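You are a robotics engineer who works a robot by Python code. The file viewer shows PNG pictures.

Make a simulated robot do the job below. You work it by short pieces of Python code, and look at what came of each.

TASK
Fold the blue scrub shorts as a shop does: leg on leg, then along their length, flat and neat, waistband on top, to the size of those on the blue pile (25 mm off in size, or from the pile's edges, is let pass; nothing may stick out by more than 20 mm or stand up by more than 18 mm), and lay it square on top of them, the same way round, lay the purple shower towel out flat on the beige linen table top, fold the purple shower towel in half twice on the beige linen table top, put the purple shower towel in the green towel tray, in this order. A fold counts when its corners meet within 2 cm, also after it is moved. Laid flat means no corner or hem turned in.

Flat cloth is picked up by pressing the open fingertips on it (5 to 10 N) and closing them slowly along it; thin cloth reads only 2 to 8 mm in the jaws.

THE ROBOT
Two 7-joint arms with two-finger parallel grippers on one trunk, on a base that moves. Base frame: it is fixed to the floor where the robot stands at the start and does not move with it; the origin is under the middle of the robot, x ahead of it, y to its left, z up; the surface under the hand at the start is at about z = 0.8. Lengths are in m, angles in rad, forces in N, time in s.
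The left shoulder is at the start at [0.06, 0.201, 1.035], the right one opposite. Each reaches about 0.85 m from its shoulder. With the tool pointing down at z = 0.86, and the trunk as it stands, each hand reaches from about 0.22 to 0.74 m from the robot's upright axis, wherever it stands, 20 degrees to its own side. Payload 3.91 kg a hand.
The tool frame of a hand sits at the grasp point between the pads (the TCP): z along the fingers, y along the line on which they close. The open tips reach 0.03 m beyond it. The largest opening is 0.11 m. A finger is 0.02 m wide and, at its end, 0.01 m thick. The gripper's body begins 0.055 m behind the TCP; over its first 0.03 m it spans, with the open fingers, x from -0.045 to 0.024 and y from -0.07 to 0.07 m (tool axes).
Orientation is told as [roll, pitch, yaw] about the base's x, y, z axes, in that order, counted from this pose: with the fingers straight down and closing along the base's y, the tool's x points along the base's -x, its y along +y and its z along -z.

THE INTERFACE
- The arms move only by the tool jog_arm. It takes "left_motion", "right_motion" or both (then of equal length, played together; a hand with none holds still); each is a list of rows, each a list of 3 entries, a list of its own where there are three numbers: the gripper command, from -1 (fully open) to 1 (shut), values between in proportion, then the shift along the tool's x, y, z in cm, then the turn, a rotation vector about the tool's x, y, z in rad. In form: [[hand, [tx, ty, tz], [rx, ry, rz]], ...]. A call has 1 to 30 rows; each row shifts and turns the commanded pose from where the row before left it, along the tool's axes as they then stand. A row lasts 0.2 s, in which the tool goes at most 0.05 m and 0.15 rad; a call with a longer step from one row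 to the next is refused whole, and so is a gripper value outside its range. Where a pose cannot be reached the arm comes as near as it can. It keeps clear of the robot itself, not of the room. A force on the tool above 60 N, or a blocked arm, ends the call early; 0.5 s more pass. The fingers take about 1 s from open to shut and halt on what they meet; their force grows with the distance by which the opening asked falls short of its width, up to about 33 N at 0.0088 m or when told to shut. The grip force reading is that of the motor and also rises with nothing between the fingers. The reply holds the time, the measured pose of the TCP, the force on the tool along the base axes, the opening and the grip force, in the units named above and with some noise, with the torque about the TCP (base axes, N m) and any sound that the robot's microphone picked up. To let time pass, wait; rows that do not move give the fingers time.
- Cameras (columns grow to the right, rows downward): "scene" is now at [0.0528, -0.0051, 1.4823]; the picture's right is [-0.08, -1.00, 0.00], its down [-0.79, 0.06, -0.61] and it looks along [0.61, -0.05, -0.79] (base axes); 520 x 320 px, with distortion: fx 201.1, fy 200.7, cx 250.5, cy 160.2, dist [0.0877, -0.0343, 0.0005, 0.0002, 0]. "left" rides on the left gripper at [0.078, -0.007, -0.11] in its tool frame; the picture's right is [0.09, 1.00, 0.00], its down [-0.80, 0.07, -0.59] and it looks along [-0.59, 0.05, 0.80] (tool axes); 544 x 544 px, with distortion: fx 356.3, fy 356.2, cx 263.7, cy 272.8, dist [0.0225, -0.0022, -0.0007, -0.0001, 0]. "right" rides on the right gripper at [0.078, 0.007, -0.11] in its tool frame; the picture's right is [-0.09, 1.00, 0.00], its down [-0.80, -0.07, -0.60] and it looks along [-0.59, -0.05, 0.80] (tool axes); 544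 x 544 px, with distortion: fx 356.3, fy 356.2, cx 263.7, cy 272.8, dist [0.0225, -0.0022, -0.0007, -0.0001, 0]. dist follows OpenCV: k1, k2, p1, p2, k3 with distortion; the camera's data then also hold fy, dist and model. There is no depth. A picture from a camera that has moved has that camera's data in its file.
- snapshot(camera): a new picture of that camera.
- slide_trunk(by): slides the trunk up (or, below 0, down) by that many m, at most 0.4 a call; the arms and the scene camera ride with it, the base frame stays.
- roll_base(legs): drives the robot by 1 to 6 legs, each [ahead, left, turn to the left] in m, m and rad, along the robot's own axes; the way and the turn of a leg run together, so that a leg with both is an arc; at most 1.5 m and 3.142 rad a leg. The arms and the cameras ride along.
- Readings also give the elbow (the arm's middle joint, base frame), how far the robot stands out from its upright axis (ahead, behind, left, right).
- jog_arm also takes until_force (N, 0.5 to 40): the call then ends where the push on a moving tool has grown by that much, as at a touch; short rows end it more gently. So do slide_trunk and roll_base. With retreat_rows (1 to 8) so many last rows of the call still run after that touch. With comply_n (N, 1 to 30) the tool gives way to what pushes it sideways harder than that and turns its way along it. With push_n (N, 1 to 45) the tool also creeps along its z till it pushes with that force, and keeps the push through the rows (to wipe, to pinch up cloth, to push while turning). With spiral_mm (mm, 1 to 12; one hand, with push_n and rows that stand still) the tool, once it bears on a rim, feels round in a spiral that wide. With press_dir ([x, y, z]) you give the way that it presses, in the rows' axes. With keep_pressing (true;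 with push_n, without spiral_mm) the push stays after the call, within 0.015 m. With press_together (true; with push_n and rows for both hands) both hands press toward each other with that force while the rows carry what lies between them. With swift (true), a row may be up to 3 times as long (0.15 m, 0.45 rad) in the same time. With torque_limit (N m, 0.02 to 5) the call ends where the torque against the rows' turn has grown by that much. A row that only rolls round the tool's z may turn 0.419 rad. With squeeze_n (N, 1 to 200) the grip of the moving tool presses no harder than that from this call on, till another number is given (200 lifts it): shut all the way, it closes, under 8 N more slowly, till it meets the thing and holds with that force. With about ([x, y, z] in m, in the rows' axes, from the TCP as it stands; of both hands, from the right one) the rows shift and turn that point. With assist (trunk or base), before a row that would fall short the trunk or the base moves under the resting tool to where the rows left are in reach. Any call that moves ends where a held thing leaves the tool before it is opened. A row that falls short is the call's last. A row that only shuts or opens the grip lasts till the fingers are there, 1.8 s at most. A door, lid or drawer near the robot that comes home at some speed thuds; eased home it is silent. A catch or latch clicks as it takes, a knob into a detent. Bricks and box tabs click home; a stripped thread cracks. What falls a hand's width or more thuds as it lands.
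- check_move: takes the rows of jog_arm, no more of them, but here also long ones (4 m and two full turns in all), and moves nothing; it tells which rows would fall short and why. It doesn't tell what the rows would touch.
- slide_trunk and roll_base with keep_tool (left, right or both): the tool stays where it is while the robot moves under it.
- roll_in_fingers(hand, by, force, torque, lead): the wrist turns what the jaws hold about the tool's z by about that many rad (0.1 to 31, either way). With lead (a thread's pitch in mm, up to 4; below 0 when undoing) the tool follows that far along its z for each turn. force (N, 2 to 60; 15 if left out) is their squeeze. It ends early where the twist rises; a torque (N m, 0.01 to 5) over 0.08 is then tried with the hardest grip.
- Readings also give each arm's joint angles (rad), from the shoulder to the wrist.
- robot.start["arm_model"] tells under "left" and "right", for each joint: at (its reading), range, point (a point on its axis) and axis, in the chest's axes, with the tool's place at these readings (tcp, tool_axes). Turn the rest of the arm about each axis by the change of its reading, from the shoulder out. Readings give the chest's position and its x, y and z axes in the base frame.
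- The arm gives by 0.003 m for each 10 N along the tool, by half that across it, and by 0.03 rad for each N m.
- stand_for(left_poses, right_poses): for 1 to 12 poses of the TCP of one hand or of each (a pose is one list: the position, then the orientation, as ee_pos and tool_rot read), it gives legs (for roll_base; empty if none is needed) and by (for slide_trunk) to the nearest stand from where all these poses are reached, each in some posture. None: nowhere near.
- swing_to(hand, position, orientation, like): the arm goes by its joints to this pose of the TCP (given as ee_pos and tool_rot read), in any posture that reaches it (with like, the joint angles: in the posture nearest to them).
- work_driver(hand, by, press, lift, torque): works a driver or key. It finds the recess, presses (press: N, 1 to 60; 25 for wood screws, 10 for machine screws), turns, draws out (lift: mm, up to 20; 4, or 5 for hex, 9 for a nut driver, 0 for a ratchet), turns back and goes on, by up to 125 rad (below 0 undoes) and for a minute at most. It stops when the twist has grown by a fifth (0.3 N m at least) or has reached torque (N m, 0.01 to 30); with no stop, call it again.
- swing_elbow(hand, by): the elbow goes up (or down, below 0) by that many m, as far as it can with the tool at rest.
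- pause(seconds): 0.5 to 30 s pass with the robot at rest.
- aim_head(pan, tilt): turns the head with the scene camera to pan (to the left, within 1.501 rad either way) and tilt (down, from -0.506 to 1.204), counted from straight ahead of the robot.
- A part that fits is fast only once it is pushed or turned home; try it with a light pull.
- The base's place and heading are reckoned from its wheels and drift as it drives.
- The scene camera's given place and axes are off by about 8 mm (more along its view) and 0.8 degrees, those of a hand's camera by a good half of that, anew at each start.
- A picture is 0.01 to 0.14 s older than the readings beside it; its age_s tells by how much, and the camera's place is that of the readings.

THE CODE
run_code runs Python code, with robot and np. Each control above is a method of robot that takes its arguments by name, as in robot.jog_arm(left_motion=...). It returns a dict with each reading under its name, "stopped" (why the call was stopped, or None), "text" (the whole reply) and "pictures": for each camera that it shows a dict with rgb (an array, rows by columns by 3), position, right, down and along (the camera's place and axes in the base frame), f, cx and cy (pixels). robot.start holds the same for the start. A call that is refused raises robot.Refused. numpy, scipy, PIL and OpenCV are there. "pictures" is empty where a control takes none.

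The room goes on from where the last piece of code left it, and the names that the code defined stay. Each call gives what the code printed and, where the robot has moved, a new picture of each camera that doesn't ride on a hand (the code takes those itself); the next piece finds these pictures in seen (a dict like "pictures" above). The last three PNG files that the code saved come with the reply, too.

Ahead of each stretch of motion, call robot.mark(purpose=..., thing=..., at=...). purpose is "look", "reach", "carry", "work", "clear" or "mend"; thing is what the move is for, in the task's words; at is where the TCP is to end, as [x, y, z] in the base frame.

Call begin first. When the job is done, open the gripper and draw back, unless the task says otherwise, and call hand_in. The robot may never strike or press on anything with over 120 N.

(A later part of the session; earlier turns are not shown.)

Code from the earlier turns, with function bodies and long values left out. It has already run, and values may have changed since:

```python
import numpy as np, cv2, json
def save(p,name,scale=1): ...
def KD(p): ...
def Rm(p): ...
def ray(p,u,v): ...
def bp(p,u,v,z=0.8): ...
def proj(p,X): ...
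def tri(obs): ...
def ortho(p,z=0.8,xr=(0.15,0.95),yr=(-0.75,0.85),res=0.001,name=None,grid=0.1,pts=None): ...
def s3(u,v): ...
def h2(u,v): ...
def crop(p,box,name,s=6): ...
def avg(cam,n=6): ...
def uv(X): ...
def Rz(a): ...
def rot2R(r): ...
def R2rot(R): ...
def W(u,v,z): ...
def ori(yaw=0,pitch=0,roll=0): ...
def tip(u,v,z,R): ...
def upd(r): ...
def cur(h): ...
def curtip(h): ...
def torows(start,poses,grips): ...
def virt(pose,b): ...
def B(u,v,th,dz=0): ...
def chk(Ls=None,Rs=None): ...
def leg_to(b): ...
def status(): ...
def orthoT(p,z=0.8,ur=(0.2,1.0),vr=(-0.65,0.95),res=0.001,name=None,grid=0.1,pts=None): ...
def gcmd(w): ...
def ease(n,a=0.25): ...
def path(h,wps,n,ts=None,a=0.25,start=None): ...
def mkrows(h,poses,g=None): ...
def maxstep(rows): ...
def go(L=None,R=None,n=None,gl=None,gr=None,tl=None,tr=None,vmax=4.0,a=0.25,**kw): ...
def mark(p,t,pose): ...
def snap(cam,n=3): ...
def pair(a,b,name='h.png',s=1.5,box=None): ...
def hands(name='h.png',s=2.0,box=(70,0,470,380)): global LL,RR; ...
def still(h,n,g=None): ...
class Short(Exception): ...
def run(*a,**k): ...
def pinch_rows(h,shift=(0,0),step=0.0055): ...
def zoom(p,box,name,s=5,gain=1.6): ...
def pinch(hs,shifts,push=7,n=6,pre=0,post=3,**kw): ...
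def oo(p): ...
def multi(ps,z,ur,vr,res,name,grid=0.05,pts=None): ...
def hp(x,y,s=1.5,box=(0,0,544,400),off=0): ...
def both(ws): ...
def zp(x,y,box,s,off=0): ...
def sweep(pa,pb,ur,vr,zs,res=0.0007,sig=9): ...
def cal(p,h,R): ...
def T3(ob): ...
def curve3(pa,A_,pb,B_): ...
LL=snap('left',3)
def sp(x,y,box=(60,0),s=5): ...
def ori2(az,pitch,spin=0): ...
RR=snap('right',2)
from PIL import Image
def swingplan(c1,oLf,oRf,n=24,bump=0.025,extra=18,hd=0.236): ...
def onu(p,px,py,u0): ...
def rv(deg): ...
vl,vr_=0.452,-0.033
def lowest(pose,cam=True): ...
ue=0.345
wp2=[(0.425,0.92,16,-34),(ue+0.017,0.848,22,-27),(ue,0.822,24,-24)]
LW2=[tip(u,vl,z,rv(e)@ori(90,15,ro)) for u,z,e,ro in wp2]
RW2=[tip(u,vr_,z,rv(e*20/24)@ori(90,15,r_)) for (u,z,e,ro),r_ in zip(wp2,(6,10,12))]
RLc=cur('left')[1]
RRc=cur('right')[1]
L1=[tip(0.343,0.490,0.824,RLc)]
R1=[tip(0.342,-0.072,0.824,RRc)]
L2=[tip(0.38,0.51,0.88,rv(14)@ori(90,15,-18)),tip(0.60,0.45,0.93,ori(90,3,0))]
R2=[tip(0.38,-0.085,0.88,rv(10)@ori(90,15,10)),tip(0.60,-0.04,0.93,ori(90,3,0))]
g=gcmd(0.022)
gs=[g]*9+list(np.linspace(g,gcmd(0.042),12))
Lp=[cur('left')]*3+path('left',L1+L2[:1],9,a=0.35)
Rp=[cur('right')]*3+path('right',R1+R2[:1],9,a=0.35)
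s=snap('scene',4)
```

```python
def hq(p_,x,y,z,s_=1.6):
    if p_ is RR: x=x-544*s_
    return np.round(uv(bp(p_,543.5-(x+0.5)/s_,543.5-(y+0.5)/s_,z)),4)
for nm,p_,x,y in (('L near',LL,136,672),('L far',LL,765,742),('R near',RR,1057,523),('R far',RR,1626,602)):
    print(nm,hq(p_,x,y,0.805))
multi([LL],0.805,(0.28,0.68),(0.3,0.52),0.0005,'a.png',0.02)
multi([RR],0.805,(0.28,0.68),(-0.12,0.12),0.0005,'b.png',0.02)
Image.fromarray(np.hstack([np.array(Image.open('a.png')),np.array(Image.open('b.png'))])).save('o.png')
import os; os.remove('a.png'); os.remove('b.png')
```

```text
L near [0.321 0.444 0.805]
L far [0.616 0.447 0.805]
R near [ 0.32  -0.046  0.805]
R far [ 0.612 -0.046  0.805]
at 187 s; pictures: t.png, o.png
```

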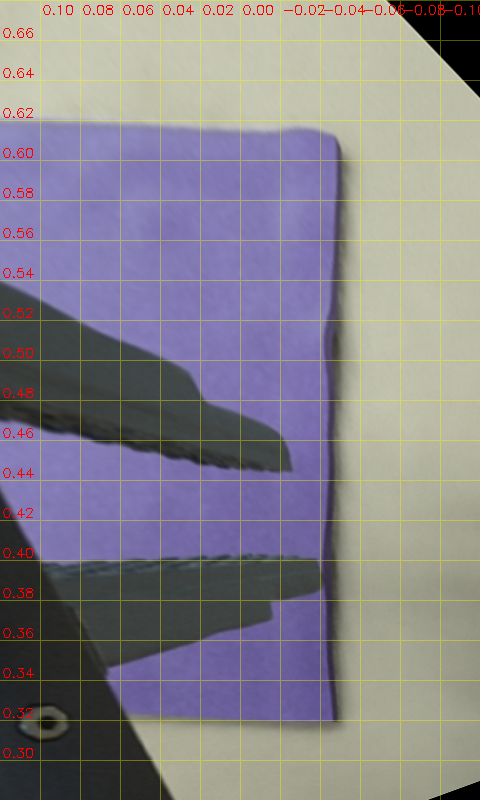

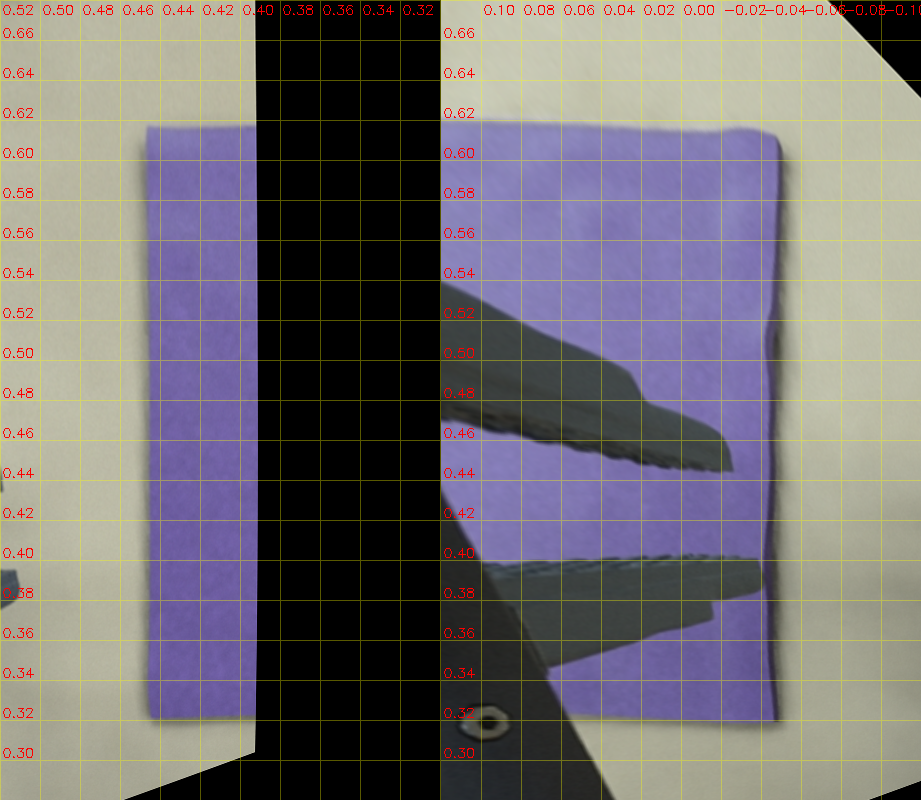

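```python
oP=ori(90,-3,0)
Lw=[tip(0.52,0.455,0.885,ori(90,10,-6)),tip(0.599,0.424,0.835,oP)]
Rw=[tip(0.52,-0.05,0.885,ori(90,8,3)),tip(0.596,-0.023,0.835,oP)]
mark('reach','purple shower towel',tip(0.599,0.424,0.804,oP))
go(Lw,Rw,gl=gcmd(0.042),gr=gcmd(0.042),n=11,a=0.35); status()
hands('h.png',1.6,(0,0,544,544))
multi([LL],0.805,(0.54,0.68),(0.36,0.50),0.00025,'/tmp/a_.png',0.01)
multi([RR],0.805,(0.54,0.68),(-0.09,0.05),0.00025,'/tmp/b_.png',0.01)
Image.fromarray(np.hstack([np.array(Image.open('/tmp/a_.png')),np.array(Image.open('/tmp/b_.png'))])).save('o.png')
```

```text
t 190.4 stopped None base uv [0.019 0.237] th 0.7
left tip [0.599 0.424 0.835] rot [0.054, 0.0, 1.433] F [-0.1, -0.2, 0.5] gap 0.0419 g 0.0 q [-0.436, 1.34, -0.901, 1.204, 0.66, 0.962, 1.225]
right tip [ 0.597 -0.023  0.837] rot [0.049, 0.0, 1.44] F [-0.1, 0.1, 0.1] gap 0.0418 g 0.0 q [0.459, 1.14, 0.559, 1.232, -1.014, 1.093, -1.148]
at 190 s; pictures: scene, t.png, b_.png, o.png
```

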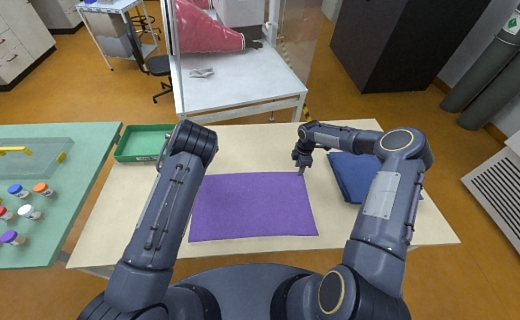

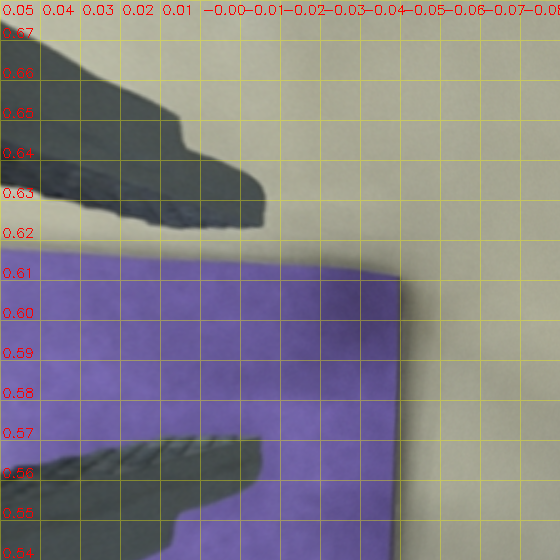

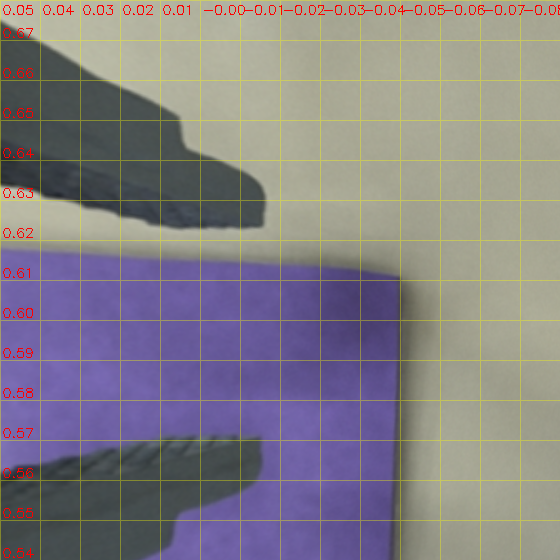

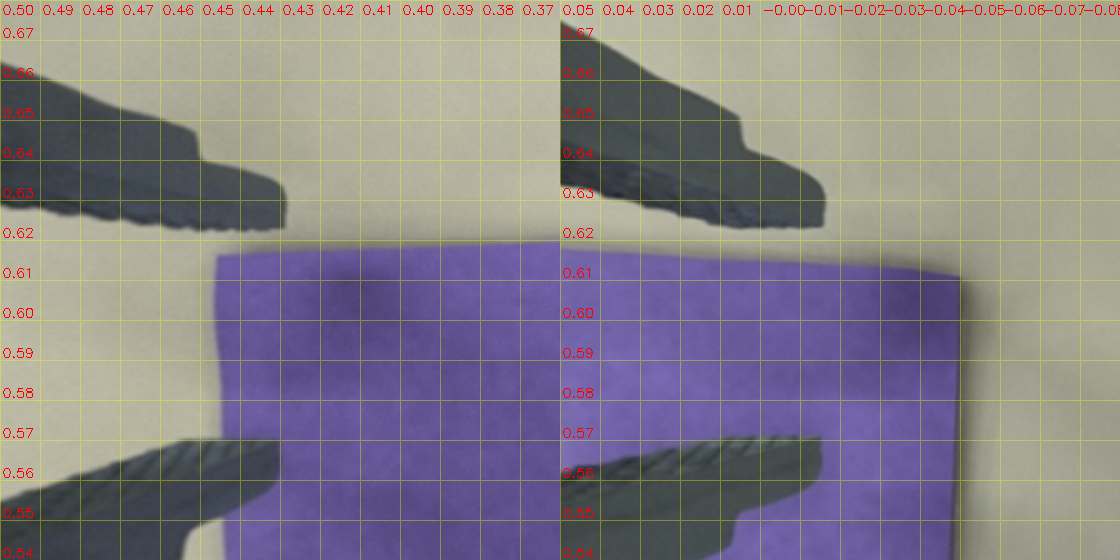

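```python
vL,vR=0.425,-0.028
fw=[(0.565,0.85,0),(0.52,0.892,6),(0.465,0.905,14),(0.41,0.885,24),(0.375,0.85,32),(0.358,0.826,35)]
FL=[tip(u,vL,z,ori(90,p_,-12*p_/35)) for u,z,p_ in fw]; FR=[tip(u,vR,z,ori(90,p_,12*p_/35)) for u,z,p_ in fw]
t=chk([tip(0.589,vL,0.804,oP)]+FL,[tip(0.585,vR,0.804,oP)]+FR); print(t)
if 'every row' in t:
    go([tip(0.600,vL,0.807,oP)],[tip(0.596,vR,0.807,oP)],n=4,a=0.4)
    mark('work','purple shower towel',tip(0.589,vL,0.803,oP))
    r=pinch(['left','right'],[(-0.011,0),(-0.011,0)],push=7,n=6,pre=3); status()
    hands('h.png',2.4,(110,110,430,330))
```

```text
every row is in reach
t 195.2 stopped None base uv [0.019 0.237] th 0.7
left tip [0.59  0.424 0.803] rot [0.052, 0.0, 1.436] F [1.7, -0.4, 6.2] gap 0.0074 g 6.7 q [-0.41, 1.386, -0.867, 1.22, 0.677, 0.89, 1.213]
right tip [ 0.586 -0.028  0.803] rot [0.045, 0.0, 1.44] F [1.6, 0.4, 6.6] gap 0.0078 g 5.4 q [0.492, 1.189, 0.543, 1.253, -1.063, 1.031, -1.127]
at 195 s; pictures: scene, h.png
```

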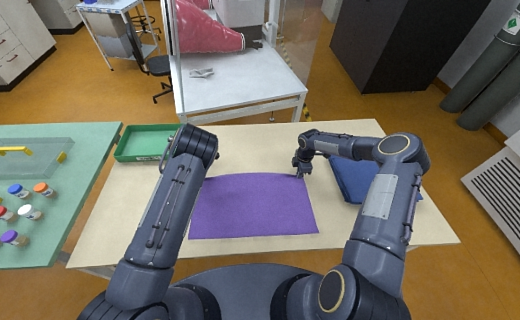

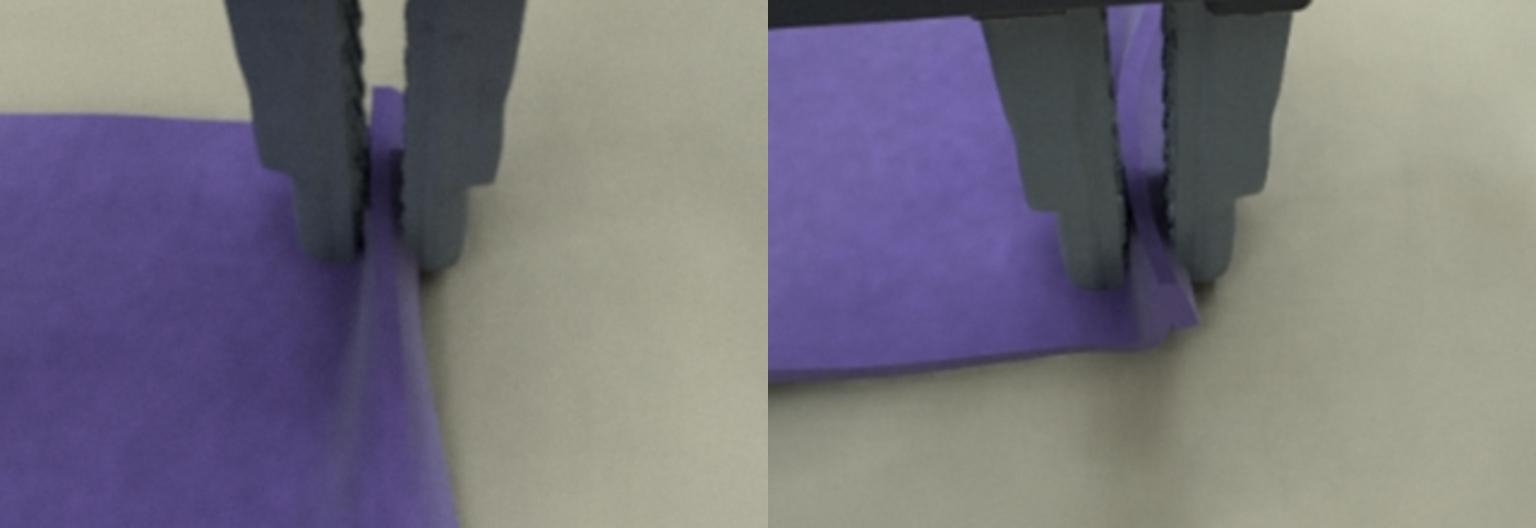

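```python
s0=s; s=snap('scene',4)
multi([s0,s],0.806,(0.28,0.66),(-0.10,0.5),0.0008,'o.png',0.05)
hands('h.png',1.6,(0,0,544,544))
r=robot.snapshot(camera='left'); print(r['text'][:900])
```

```text
taken
at 195 s; pictures: t.png, o.png, h.png
```

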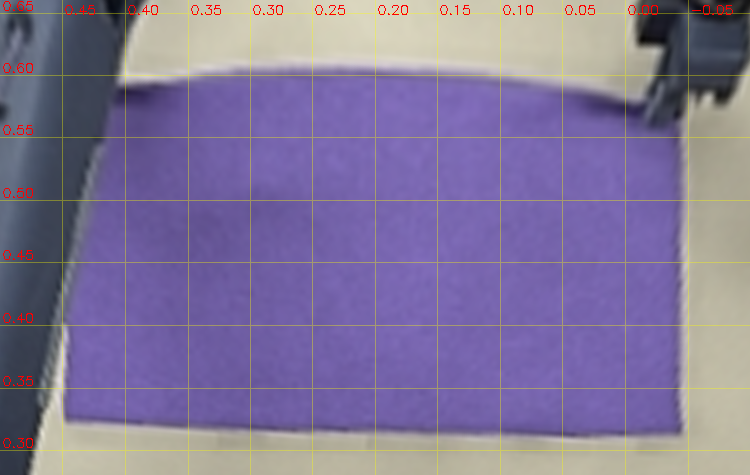

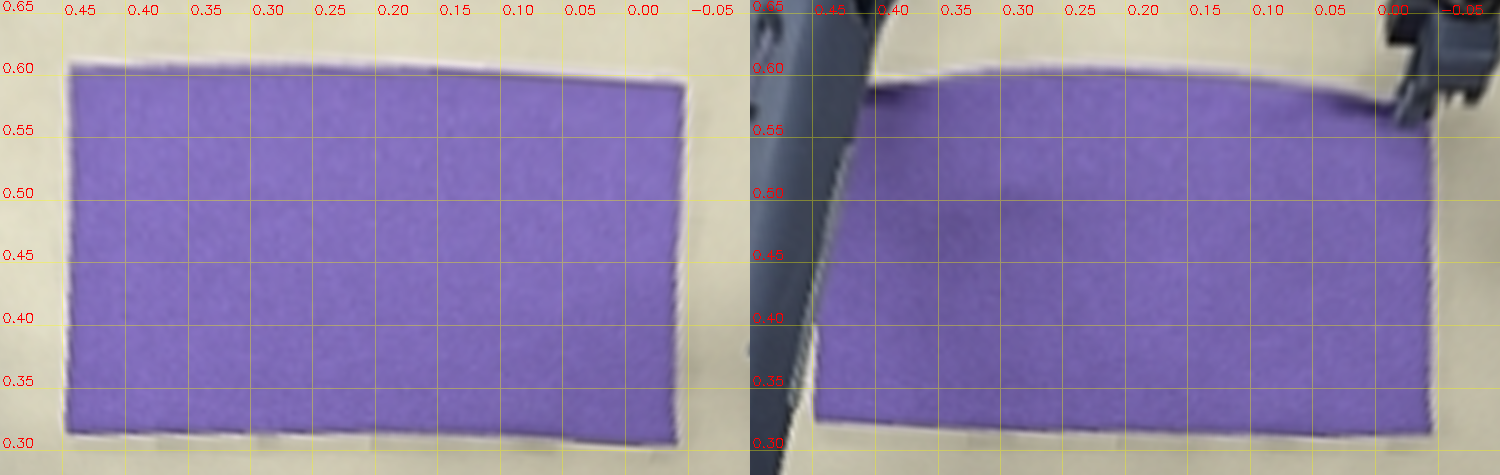

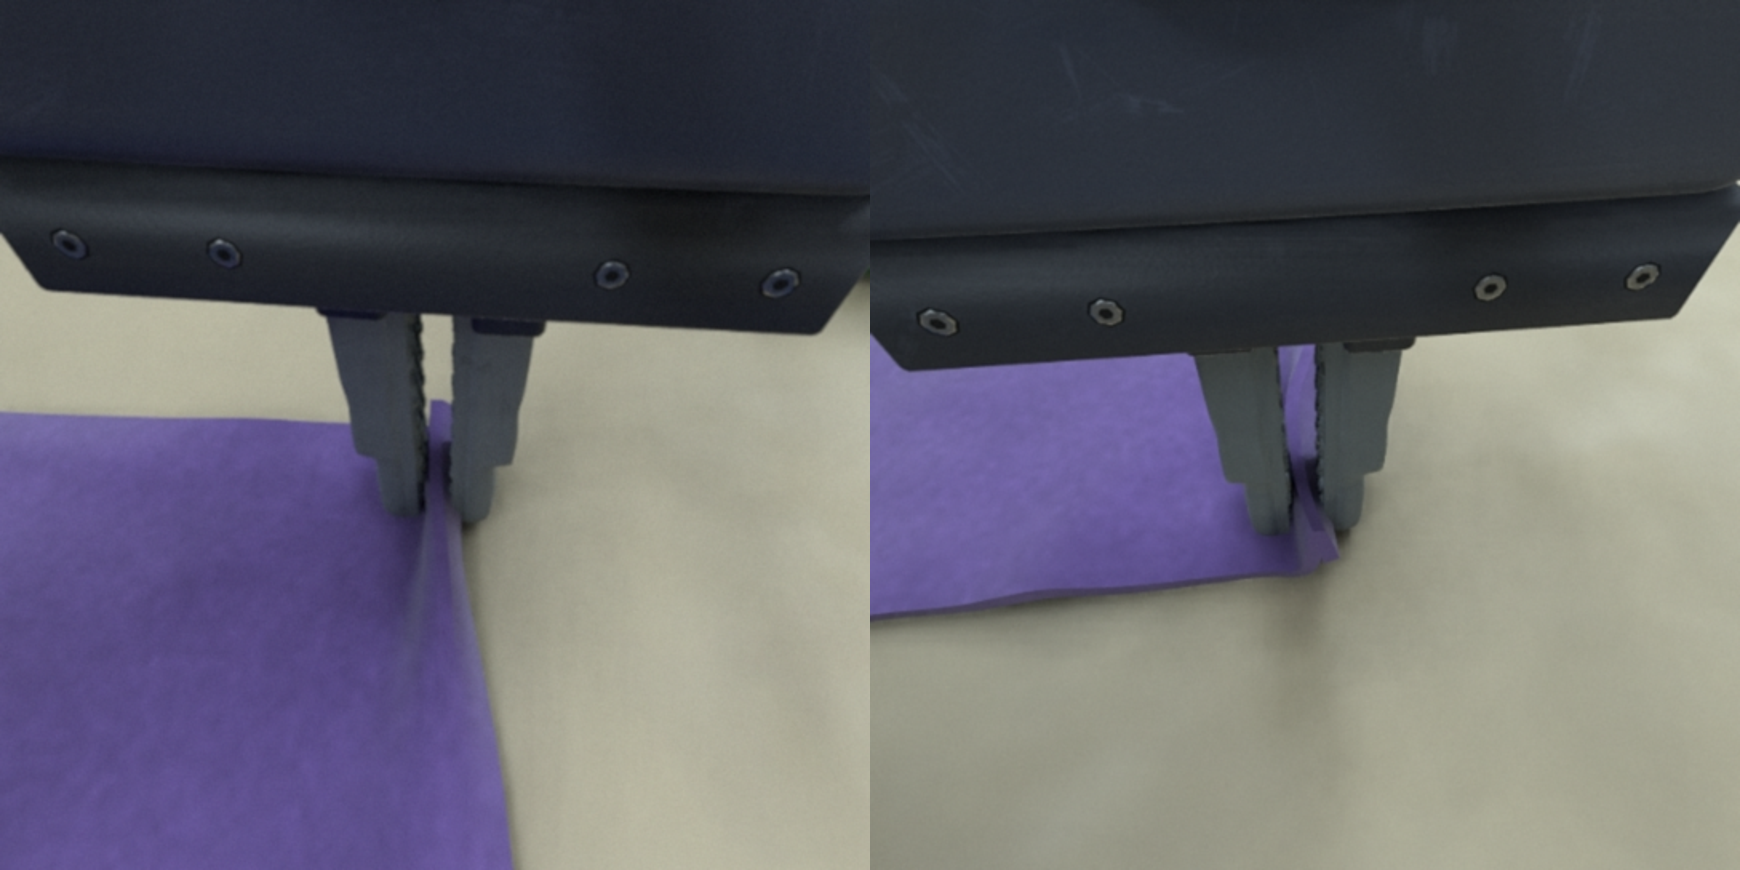

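```python
fw=[(0.570,0.845,0),(0.525,0.888,6),(0.470,0.902,14),(0.42,0.882,24),(0.385,0.848,33)]
FL=[tip(u+0.002,vL,z,ori(90,p_,-10*p_/35)) for u,z,p_ in fw]; FR=[tip(u-0.002,vR,z,ori(90,p_,10*p_/35)) for u,z,p_ in fw]
mark('work','purple shower towel',tip(0.365,vL,0.826,FL[-1][1]))
Lp=[cur('left')]*2+path('left',FL,20,a=0.3); Rp=[cur('right')]*2+path('right',FR,20,a=0.3)
run(Lp,Rp); status()
s=snap('scene',4); Image.fromarray(s['rgb'][120:280,130:390]).resize((1560,960),Image.LANCZOS).save('sc.png')
hands('h.png',1.6,(0,0,544,544))
```

```text
t 200.0 stopped None base uv [0.019 0.237] th 0.7
left tip [0.386 0.425 0.845] rot [-0.576, 0.168, 1.436] F [0.6, -0.2, 0.4] gap 0.0062 g 3.3 q [0.52, 0.922, 0.244, 2.498, 0.131, -0.866, 0.96]
right tip [ 0.381 -0.027  0.847] rot [-0.569, -0.159, 1.433] F [0.4, 0.7, -0.3] gap 0.0042 g 33.4 q [1.363, 0.976, 0.789, 2.457, -2.744, 0.682, 0.134]
at 200 s; pictures: scene, sc.png, h.png
```

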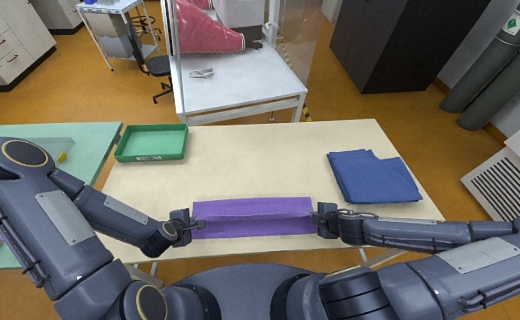

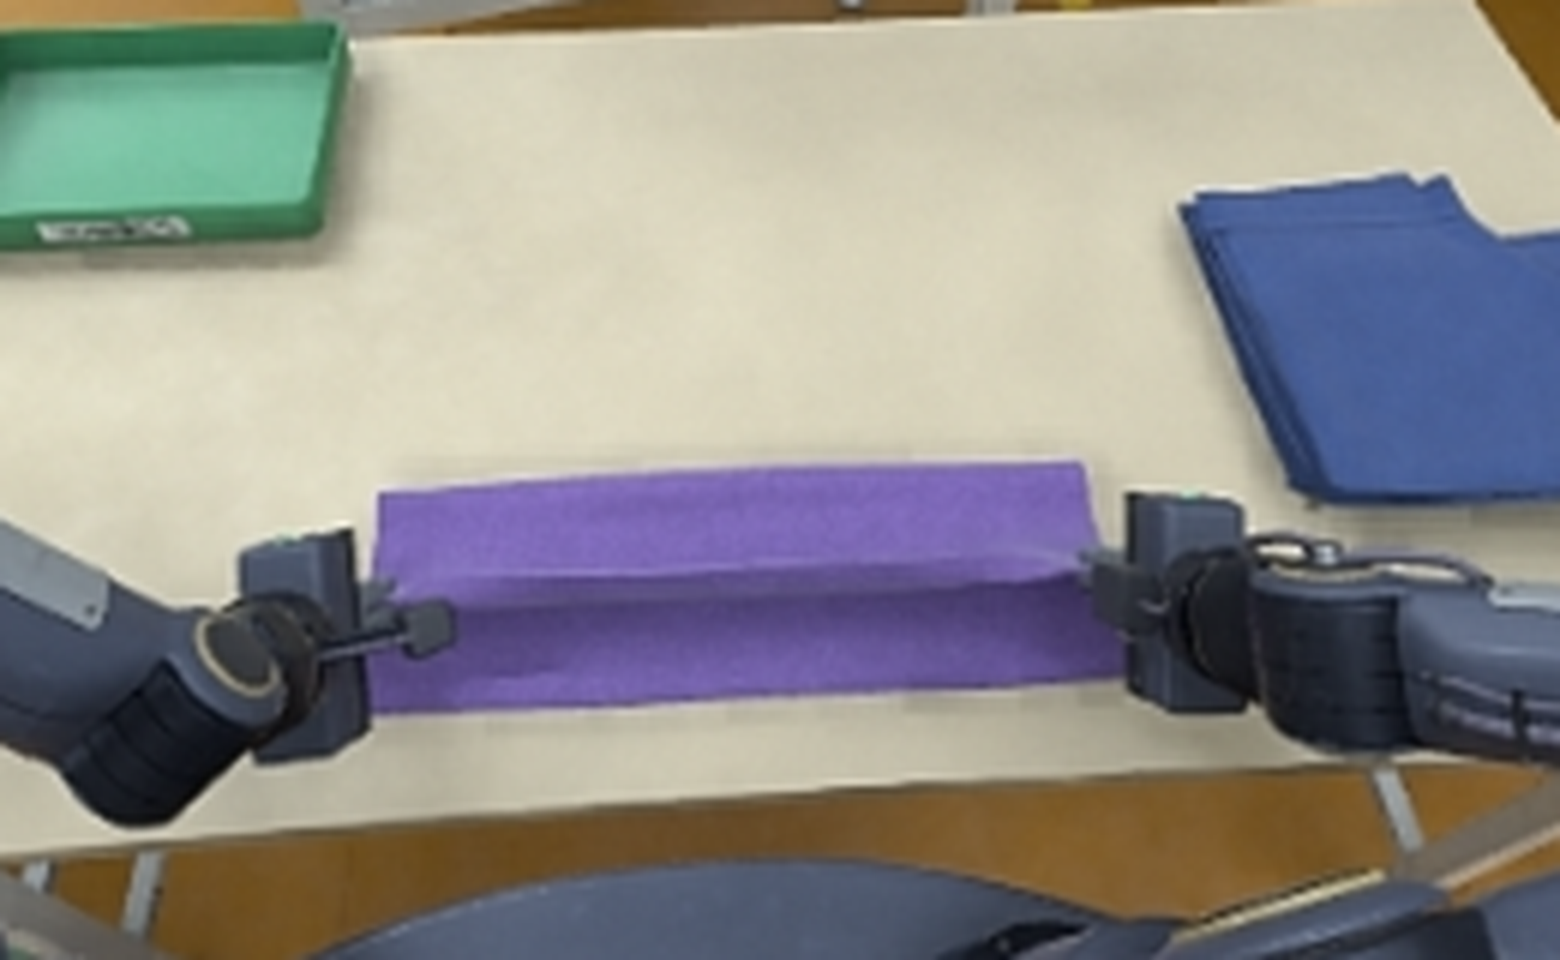

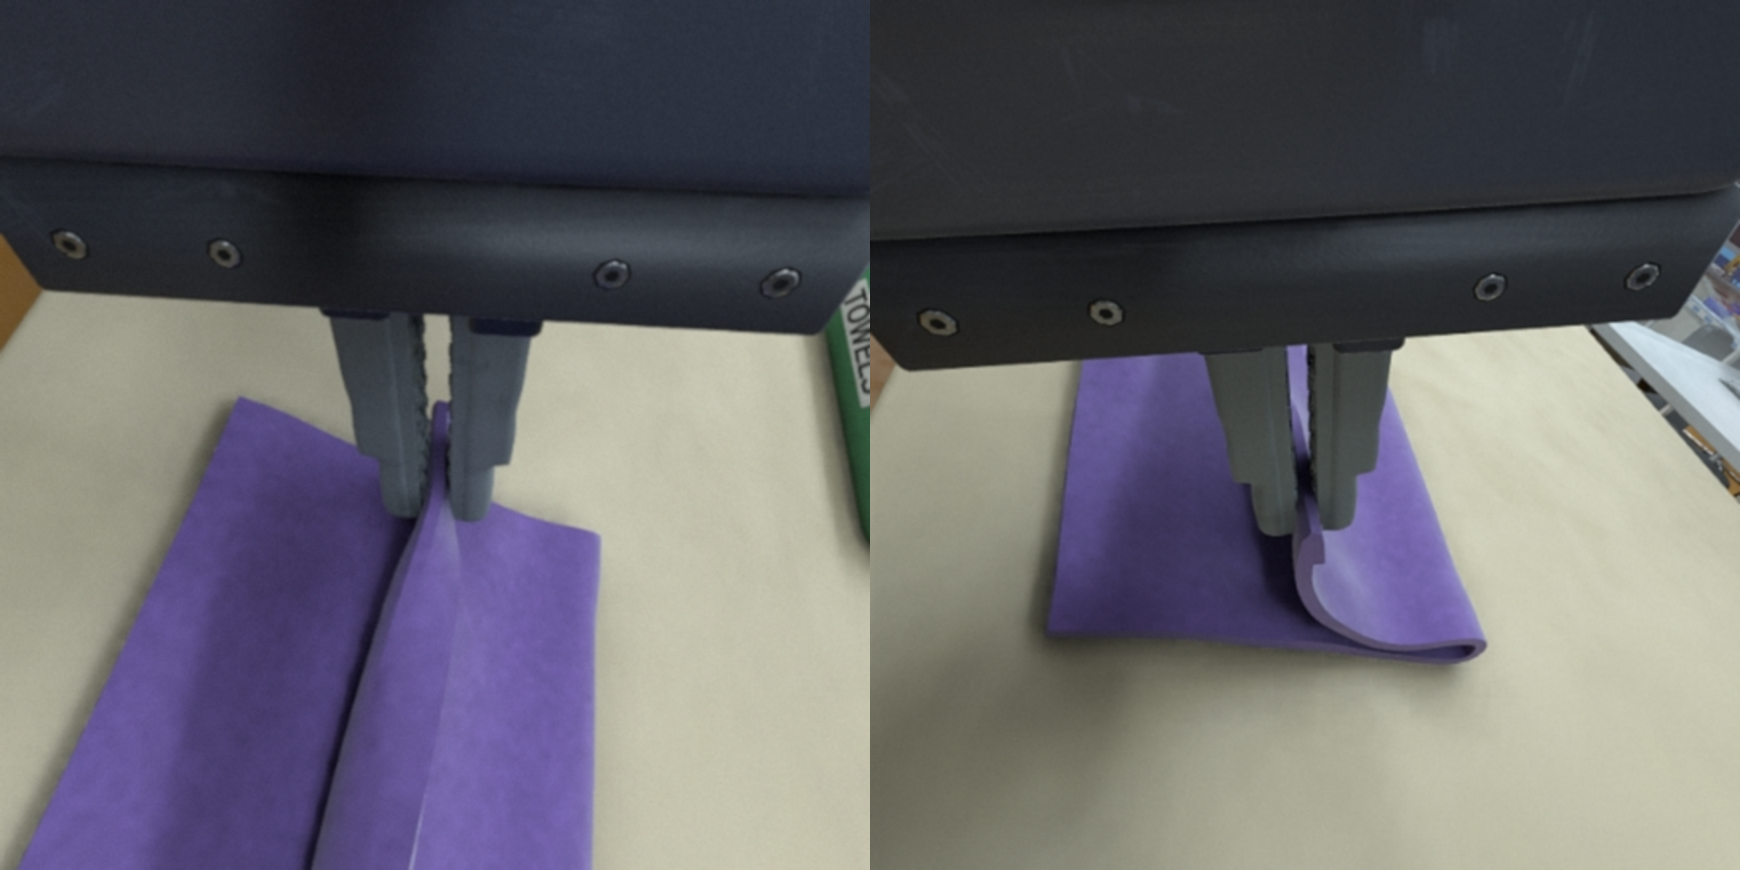

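```python
print('R near',hq(RR,1048,631,0.805),'R fold',hq(RR,1487,648,0.808))
print('L near',hq(LL,239,397,0.805),'L fold',hq(LL,601,537,0.809))
zoom(RR,(130,110,330,270),'z.png',6,1.2)
orthoT(s,0.808,(0.28,0.55),(-0.10,0.5),0.0005,'o.png',0.05)
```

```text
R near [ 0.328 -0.05   0.805] R fold [ 0.485 -0.043  0.808]
L near [0.331 0.445 0.805] L fold [0.483 0.448 0.809]
at 200 s; pictures: z.png, o.png
```

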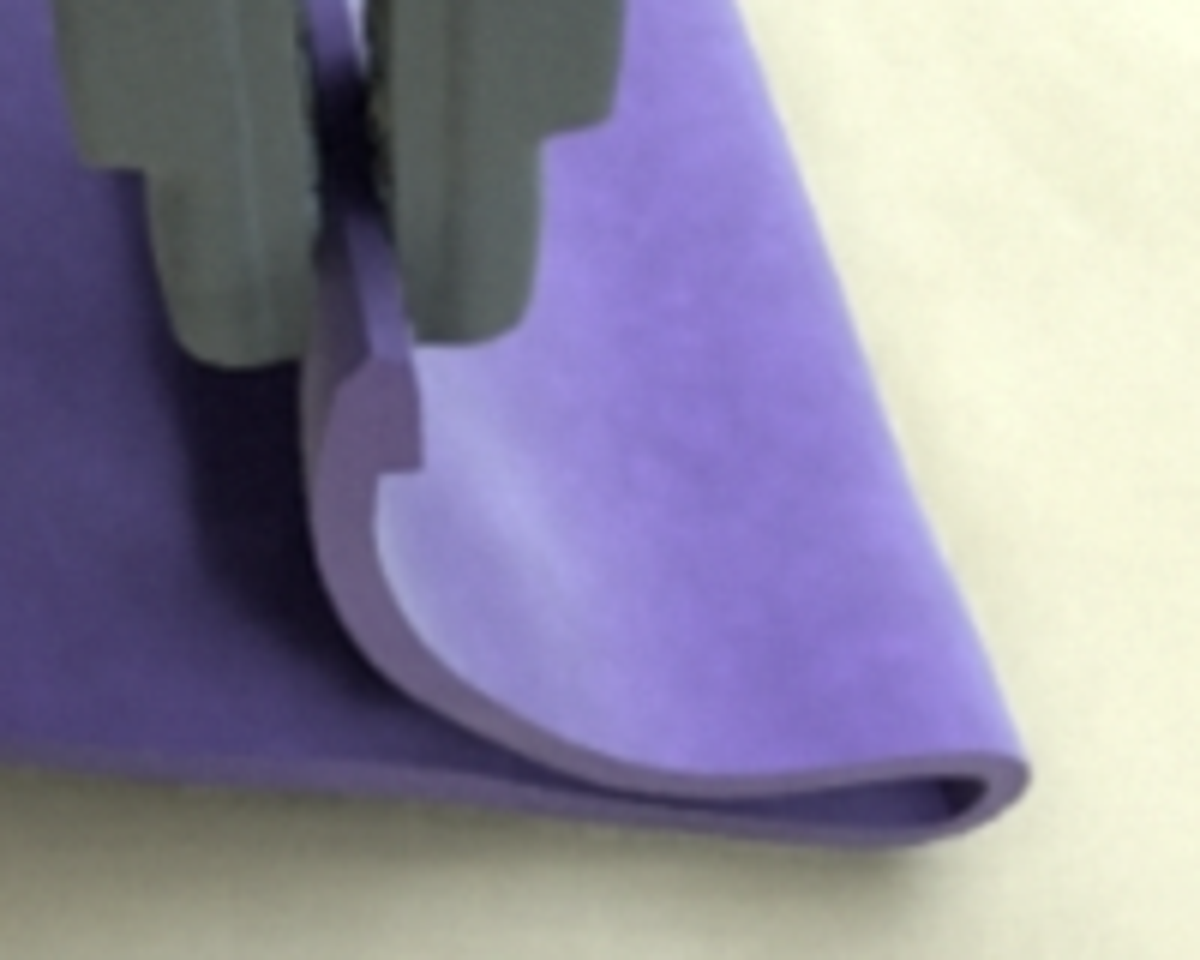

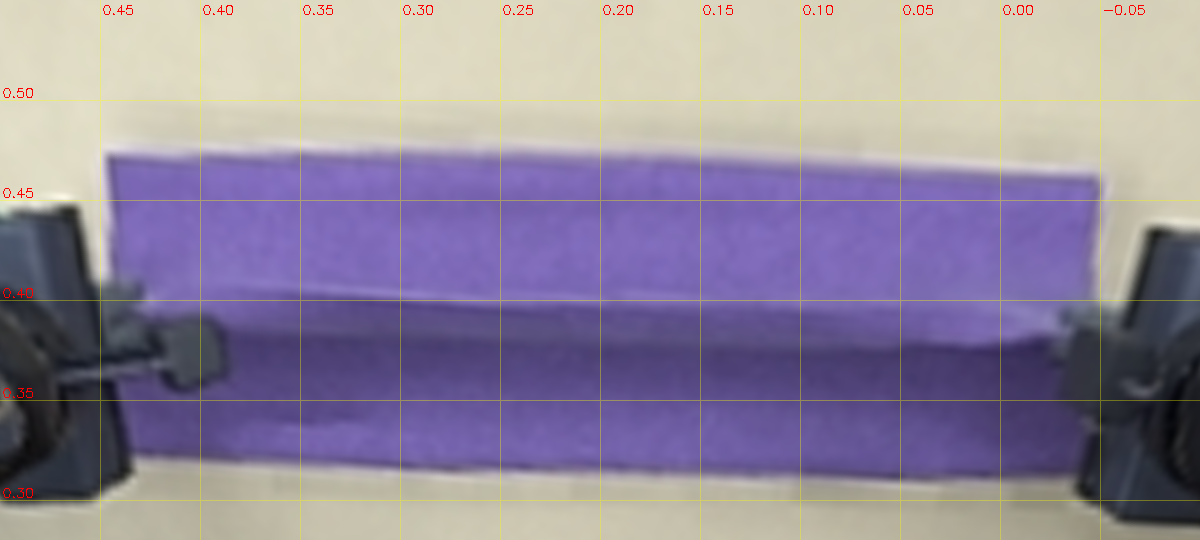

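```python
print([j['range'] for j in robot.start['arm_model']['left']['joints']] if 'joints' in robot.start['arm_model']['left'] else robot.start['arm_model']['left'].keys())
EL=[tip(0.364,0.425,0.823,ori(90,38,-16))]; ER=[tip(0.360,-0.029,0.823,ori(90,36,16))]
print(lowest(EL[0]),lowest(ER[0]))
go(EL,ER,n=6,a=0.4); status()
s=snap('scene',4); orthoT(s,0.808,(0.28,0.55),(-0.10,0.5),0.0005,'o.png',0.05)
hands('h.png',1.6,(0,0,544,544))
```

```text
dict_keys(['at', 'range', 'point', 'axis', 'slides', 'tcp', 'tool_axes'])
(np.float64(0.834), array([0.278, 0.369, 0.954]), array([0.219, 0.476, 1.001])) (np.float64(0.843), array([ 0.278, -0.147,  0.907]), array([ 0.222, -0.081,  1.006]))
CHECK: left hand would fall short: row 5 (row 5: the arm would meet the robot's body; short by 0.005 m and 0.017 rad; the last pose is in reach with the trunk moved by -0.05 m; with assist the robot looks for a place from which the rows are in reach) [(np.float64(0.931001461170333), np.float64(0.03856310444960271)), (np.float64(0.9278890613826434), np.float64(0.036487247756094625))]
Traceback (most recent call last):
  File "code92", line 4, in <module>
    go(EL,ER,n=6,a=0.4); status()
    ~~^^^^^^^^^^^^^^^^^
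  File "code8", line 42, in go
    return run(path('left',L,n,tl,a) if L else None,path('right',R,n,tr,a) if R else None,gl,gr,**kw)
  File "code11", line 6, in run
    if r is None and not k.get('dry'): raise Short()
                                       ^^^^^^^^^^^^^
Short
at 200 s; pictures: scene
```

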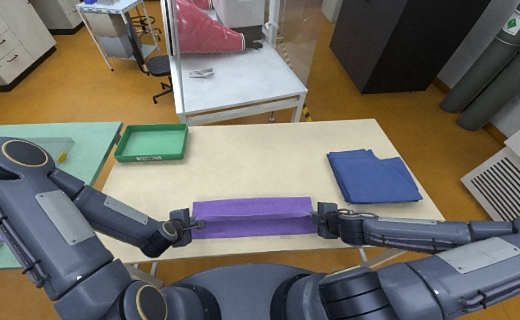

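```python
print(np.round(robot.start['arm_model']['left']['range'],2).tolist())
for p_,ro in [(34,-16),(34,-22),(38,-24),(30,-18),(30,-24),(26,-16)]:
    E=[tip(0.364,0.425,0.823,ori(90,p_,ro))]
    print(p_,ro,chk(path('left',E,6,a=0.4))[:120],lowest(E[0])[0])
```

```text
[[-2.25, 2.25], [-1.47, 2.06], [-2.57, 2.57], [0.03, 2.65], [-2.86, 2.86], [-2.01, 2.01], [-3.0, 3.0]]
34 -16 every row is in reach 0.841
34 -22 every row is in reach 0.835
38 -24 left hand would fall short: row 5 (row 5: the arm would meet the robot's body; short by 0.004 m and 0.035 rad; the last  0.827
30 -18 every row is in reach 0.846
30 -24 every row is in reach 0.84
26 -16 every row is in reach 0.855
at 200 s; pictures: scene
```

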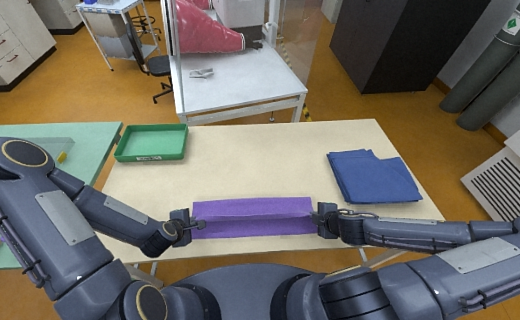

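```python
EL=[tip(0.364,0.425,0.823,ori(90,33,-15))]; ER=[tip(0.360,-0.029,0.823,ori(90,34,15))]
go(EL,ER,n=6,a=0.4); status()
s=snap('scene',4); orthoT(s,0.808,(0.28,0.55),(-0.10,0.5),0.0005,'o.png',0.05)
hands('h.png',1.6,(0,0,544,544))
```

```text
t 201.9 stopped None base uv [0.019 0.237] th 0.7
left tip [0.364 0.425 0.823] rot [-0.576, 0.257, 1.435] F [0.3, -0.9, 0.4] gap 0.0042 g 32.6 q [0.686, 1.021, 0.218, 2.501, -0.094, -0.892, 0.991]
right tip [ 0.361 -0.029  0.823] rot [-0.595, -0.265, 1.436] F [0.7, 1.2, 0.1] gap 0.0042 g 32.4 q [1.627, 1.159, 0.846, 2.426, -2.772, 0.588, -0.096]
at 202 s; pictures: scene, o.png, h.png
```

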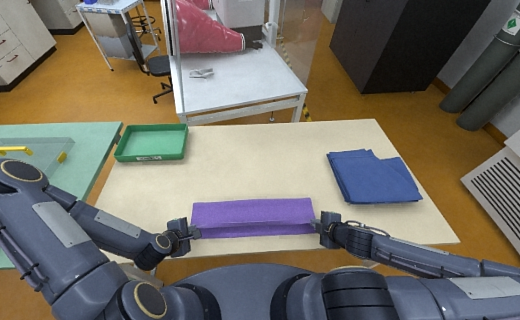

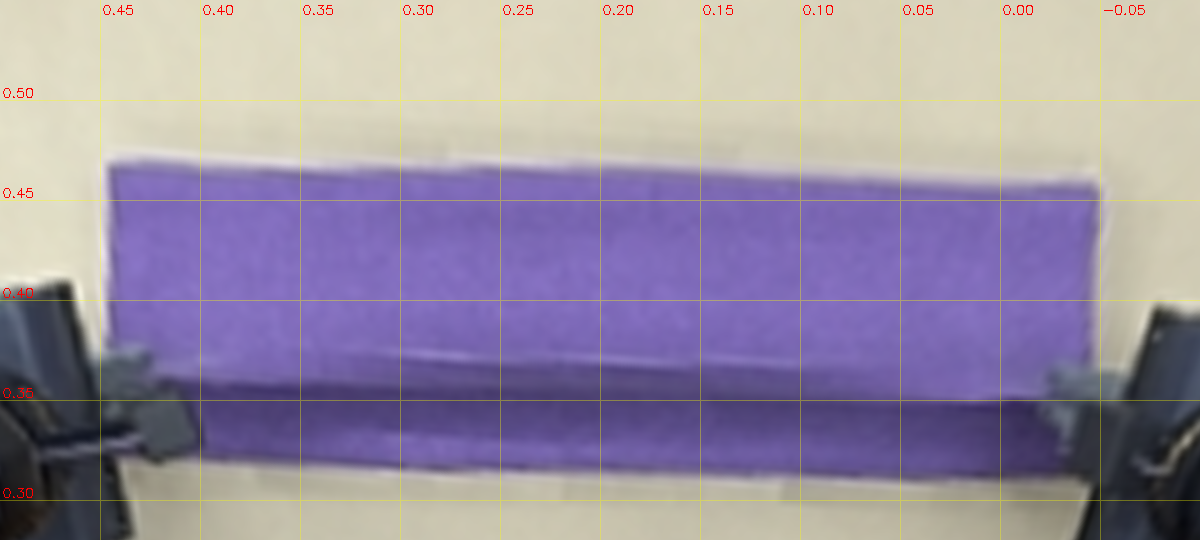

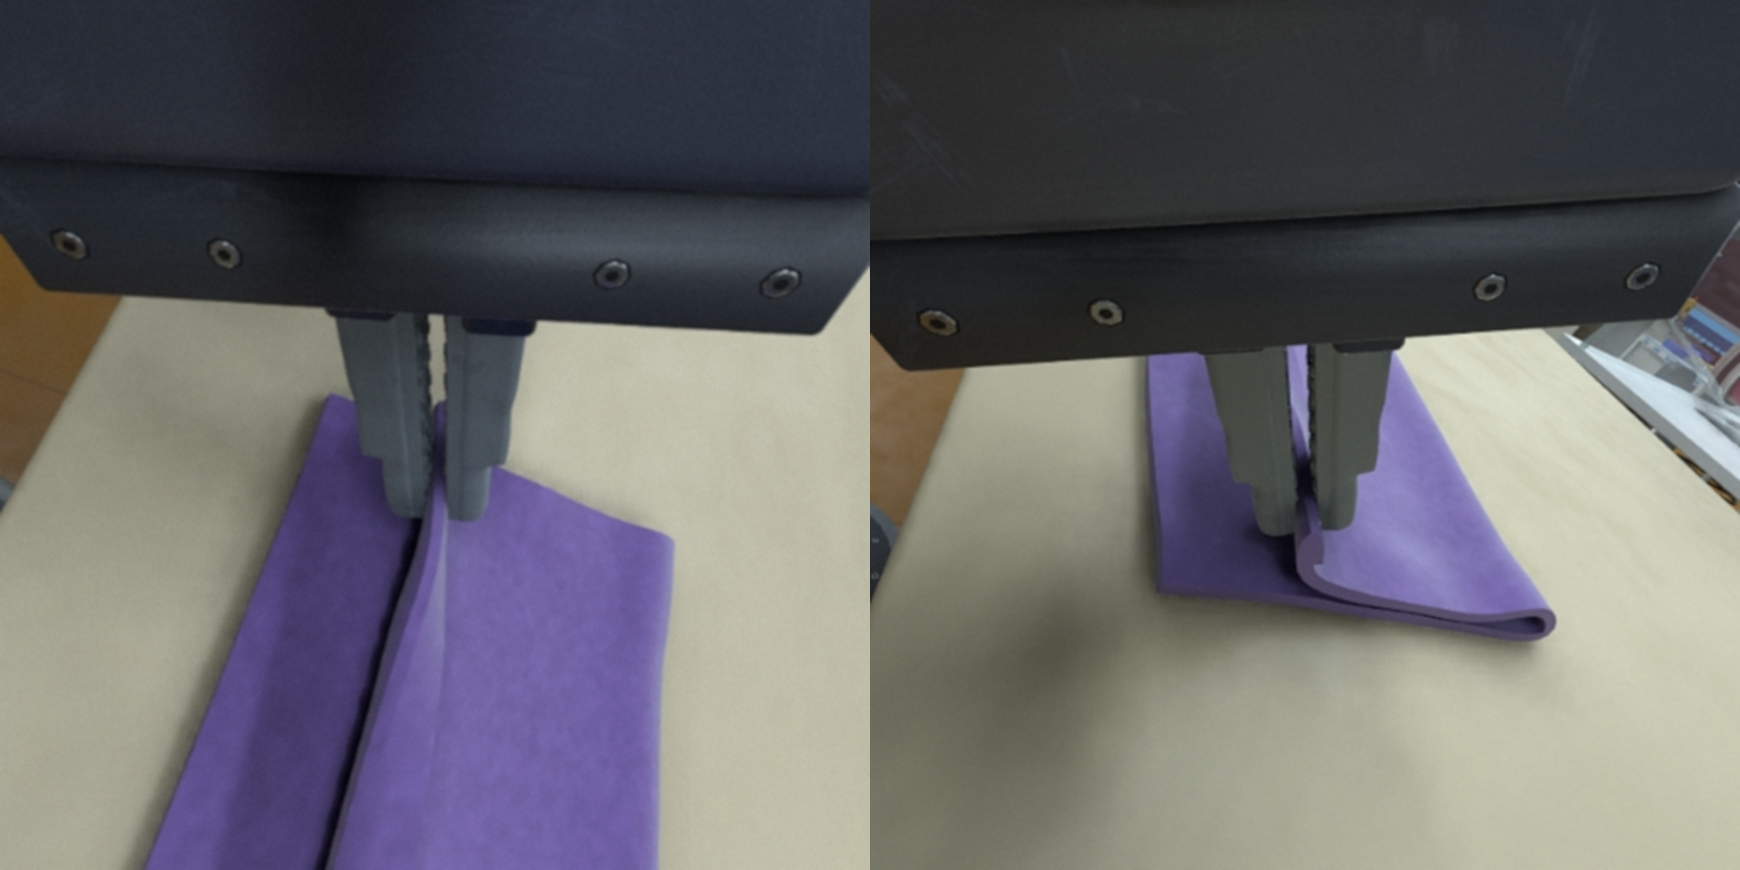

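```python
print('R near',hq(RR,1160,590,0.805),'R fold',hq(RR,1556,620,0.808))
print('L near',hq(LL,329,394,0.805),'L fold',hq(LL,674,541,0.809))
zoom(RR,(100,120,380,260),'z.png',5,1.2)
```

```text
R near [ 0.326 -0.052  0.805] R fold [ 0.482 -0.041  0.808]
L near [0.33  0.445 0.805] L fold [0.476 0.446 0.809]
at 202 s; pictures: z.png
```

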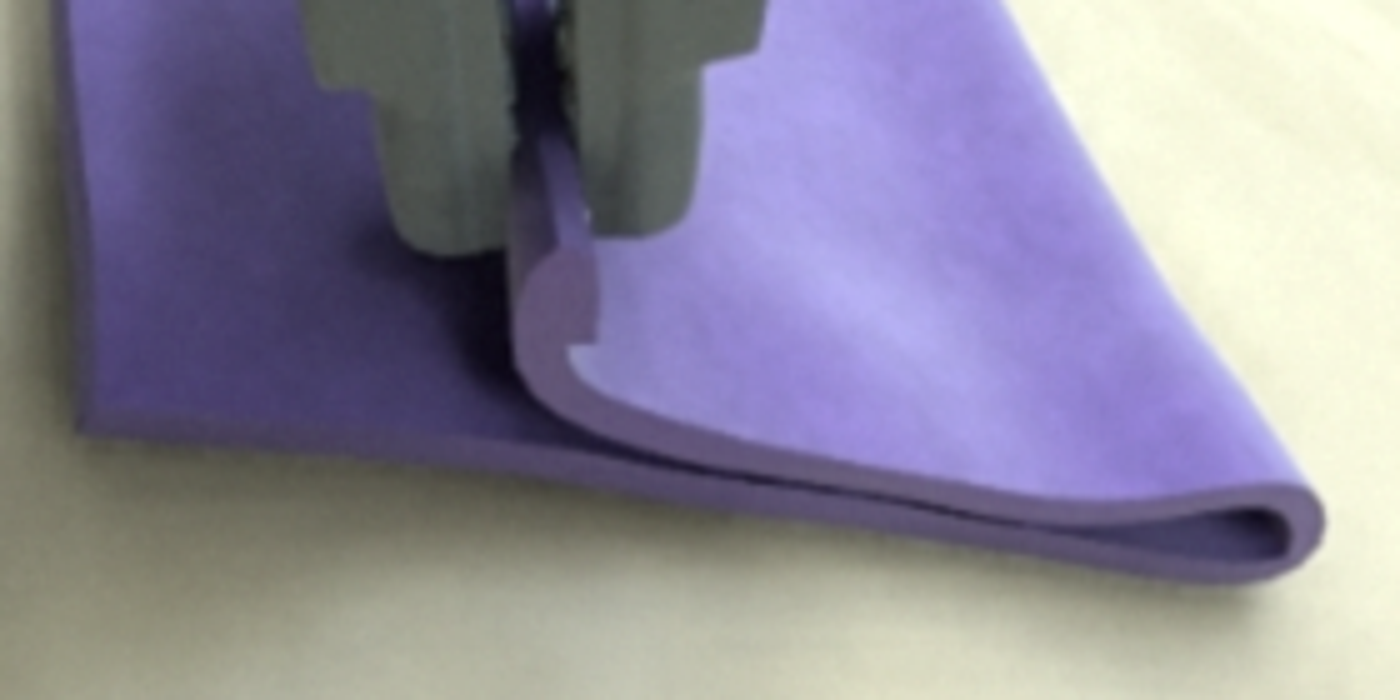

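```python
RLc=cur('left')[1];RRc=cur('right')[1]
g=gcmd(0.024)
La=tip(0.363,0.426,0.826,RLc);Ra=tip(0.357,-0.030,0.826,RRc)
Lw=[tip(0.366,0.462,0.838,RLc),tip(0.385,0.50,0.88,ori(90,22,-15))]
Rw=[tip(0.360,-0.066,0.838,RRc),tip(0.385,-0.09,0.88,ori(80,20,14))]
Lp=path('left',[La],3,a=0)+path('left',Lw,8,start=La,a=0.35); Rp=path('right',[Ra],3,a=0)+path('right',Rw,8,start=Ra,a=0.35)
mark('clear','purple shower towel',Lp[-1])
run(Lp,Rp,g,g); status()
s=snap('scene',4); orthoT(s,0.808,(0.28,0.55),(-0.10,0.5),0.0005,'o.png',0.05)
hands('h.png',1.6,(0,0,544,544))
```

```text
t 205.1 stopped None base uv [0.019 0.237] th 0.7
left tip [0.385 0.5   0.88 ] rot [-0.38, 0.265, 1.442] F [0.3, 0.0, 0.0] gap 0.0242 g 0.1 q [0.719, 0.541, 0.229, 2.346, -0.098, -0.103, 1.103]
right tip [ 0.385 -0.09   0.88 ] rot [-0.304, -0.3, 1.269] F [0.2, 0.4, 0.1] gap 0.0242 g 0.0 q [1.307, 0.597, 0.714, 2.224, -1.154, 0.234, -1.054]
at 205 s; pictures: scene, o.png, h.png
```

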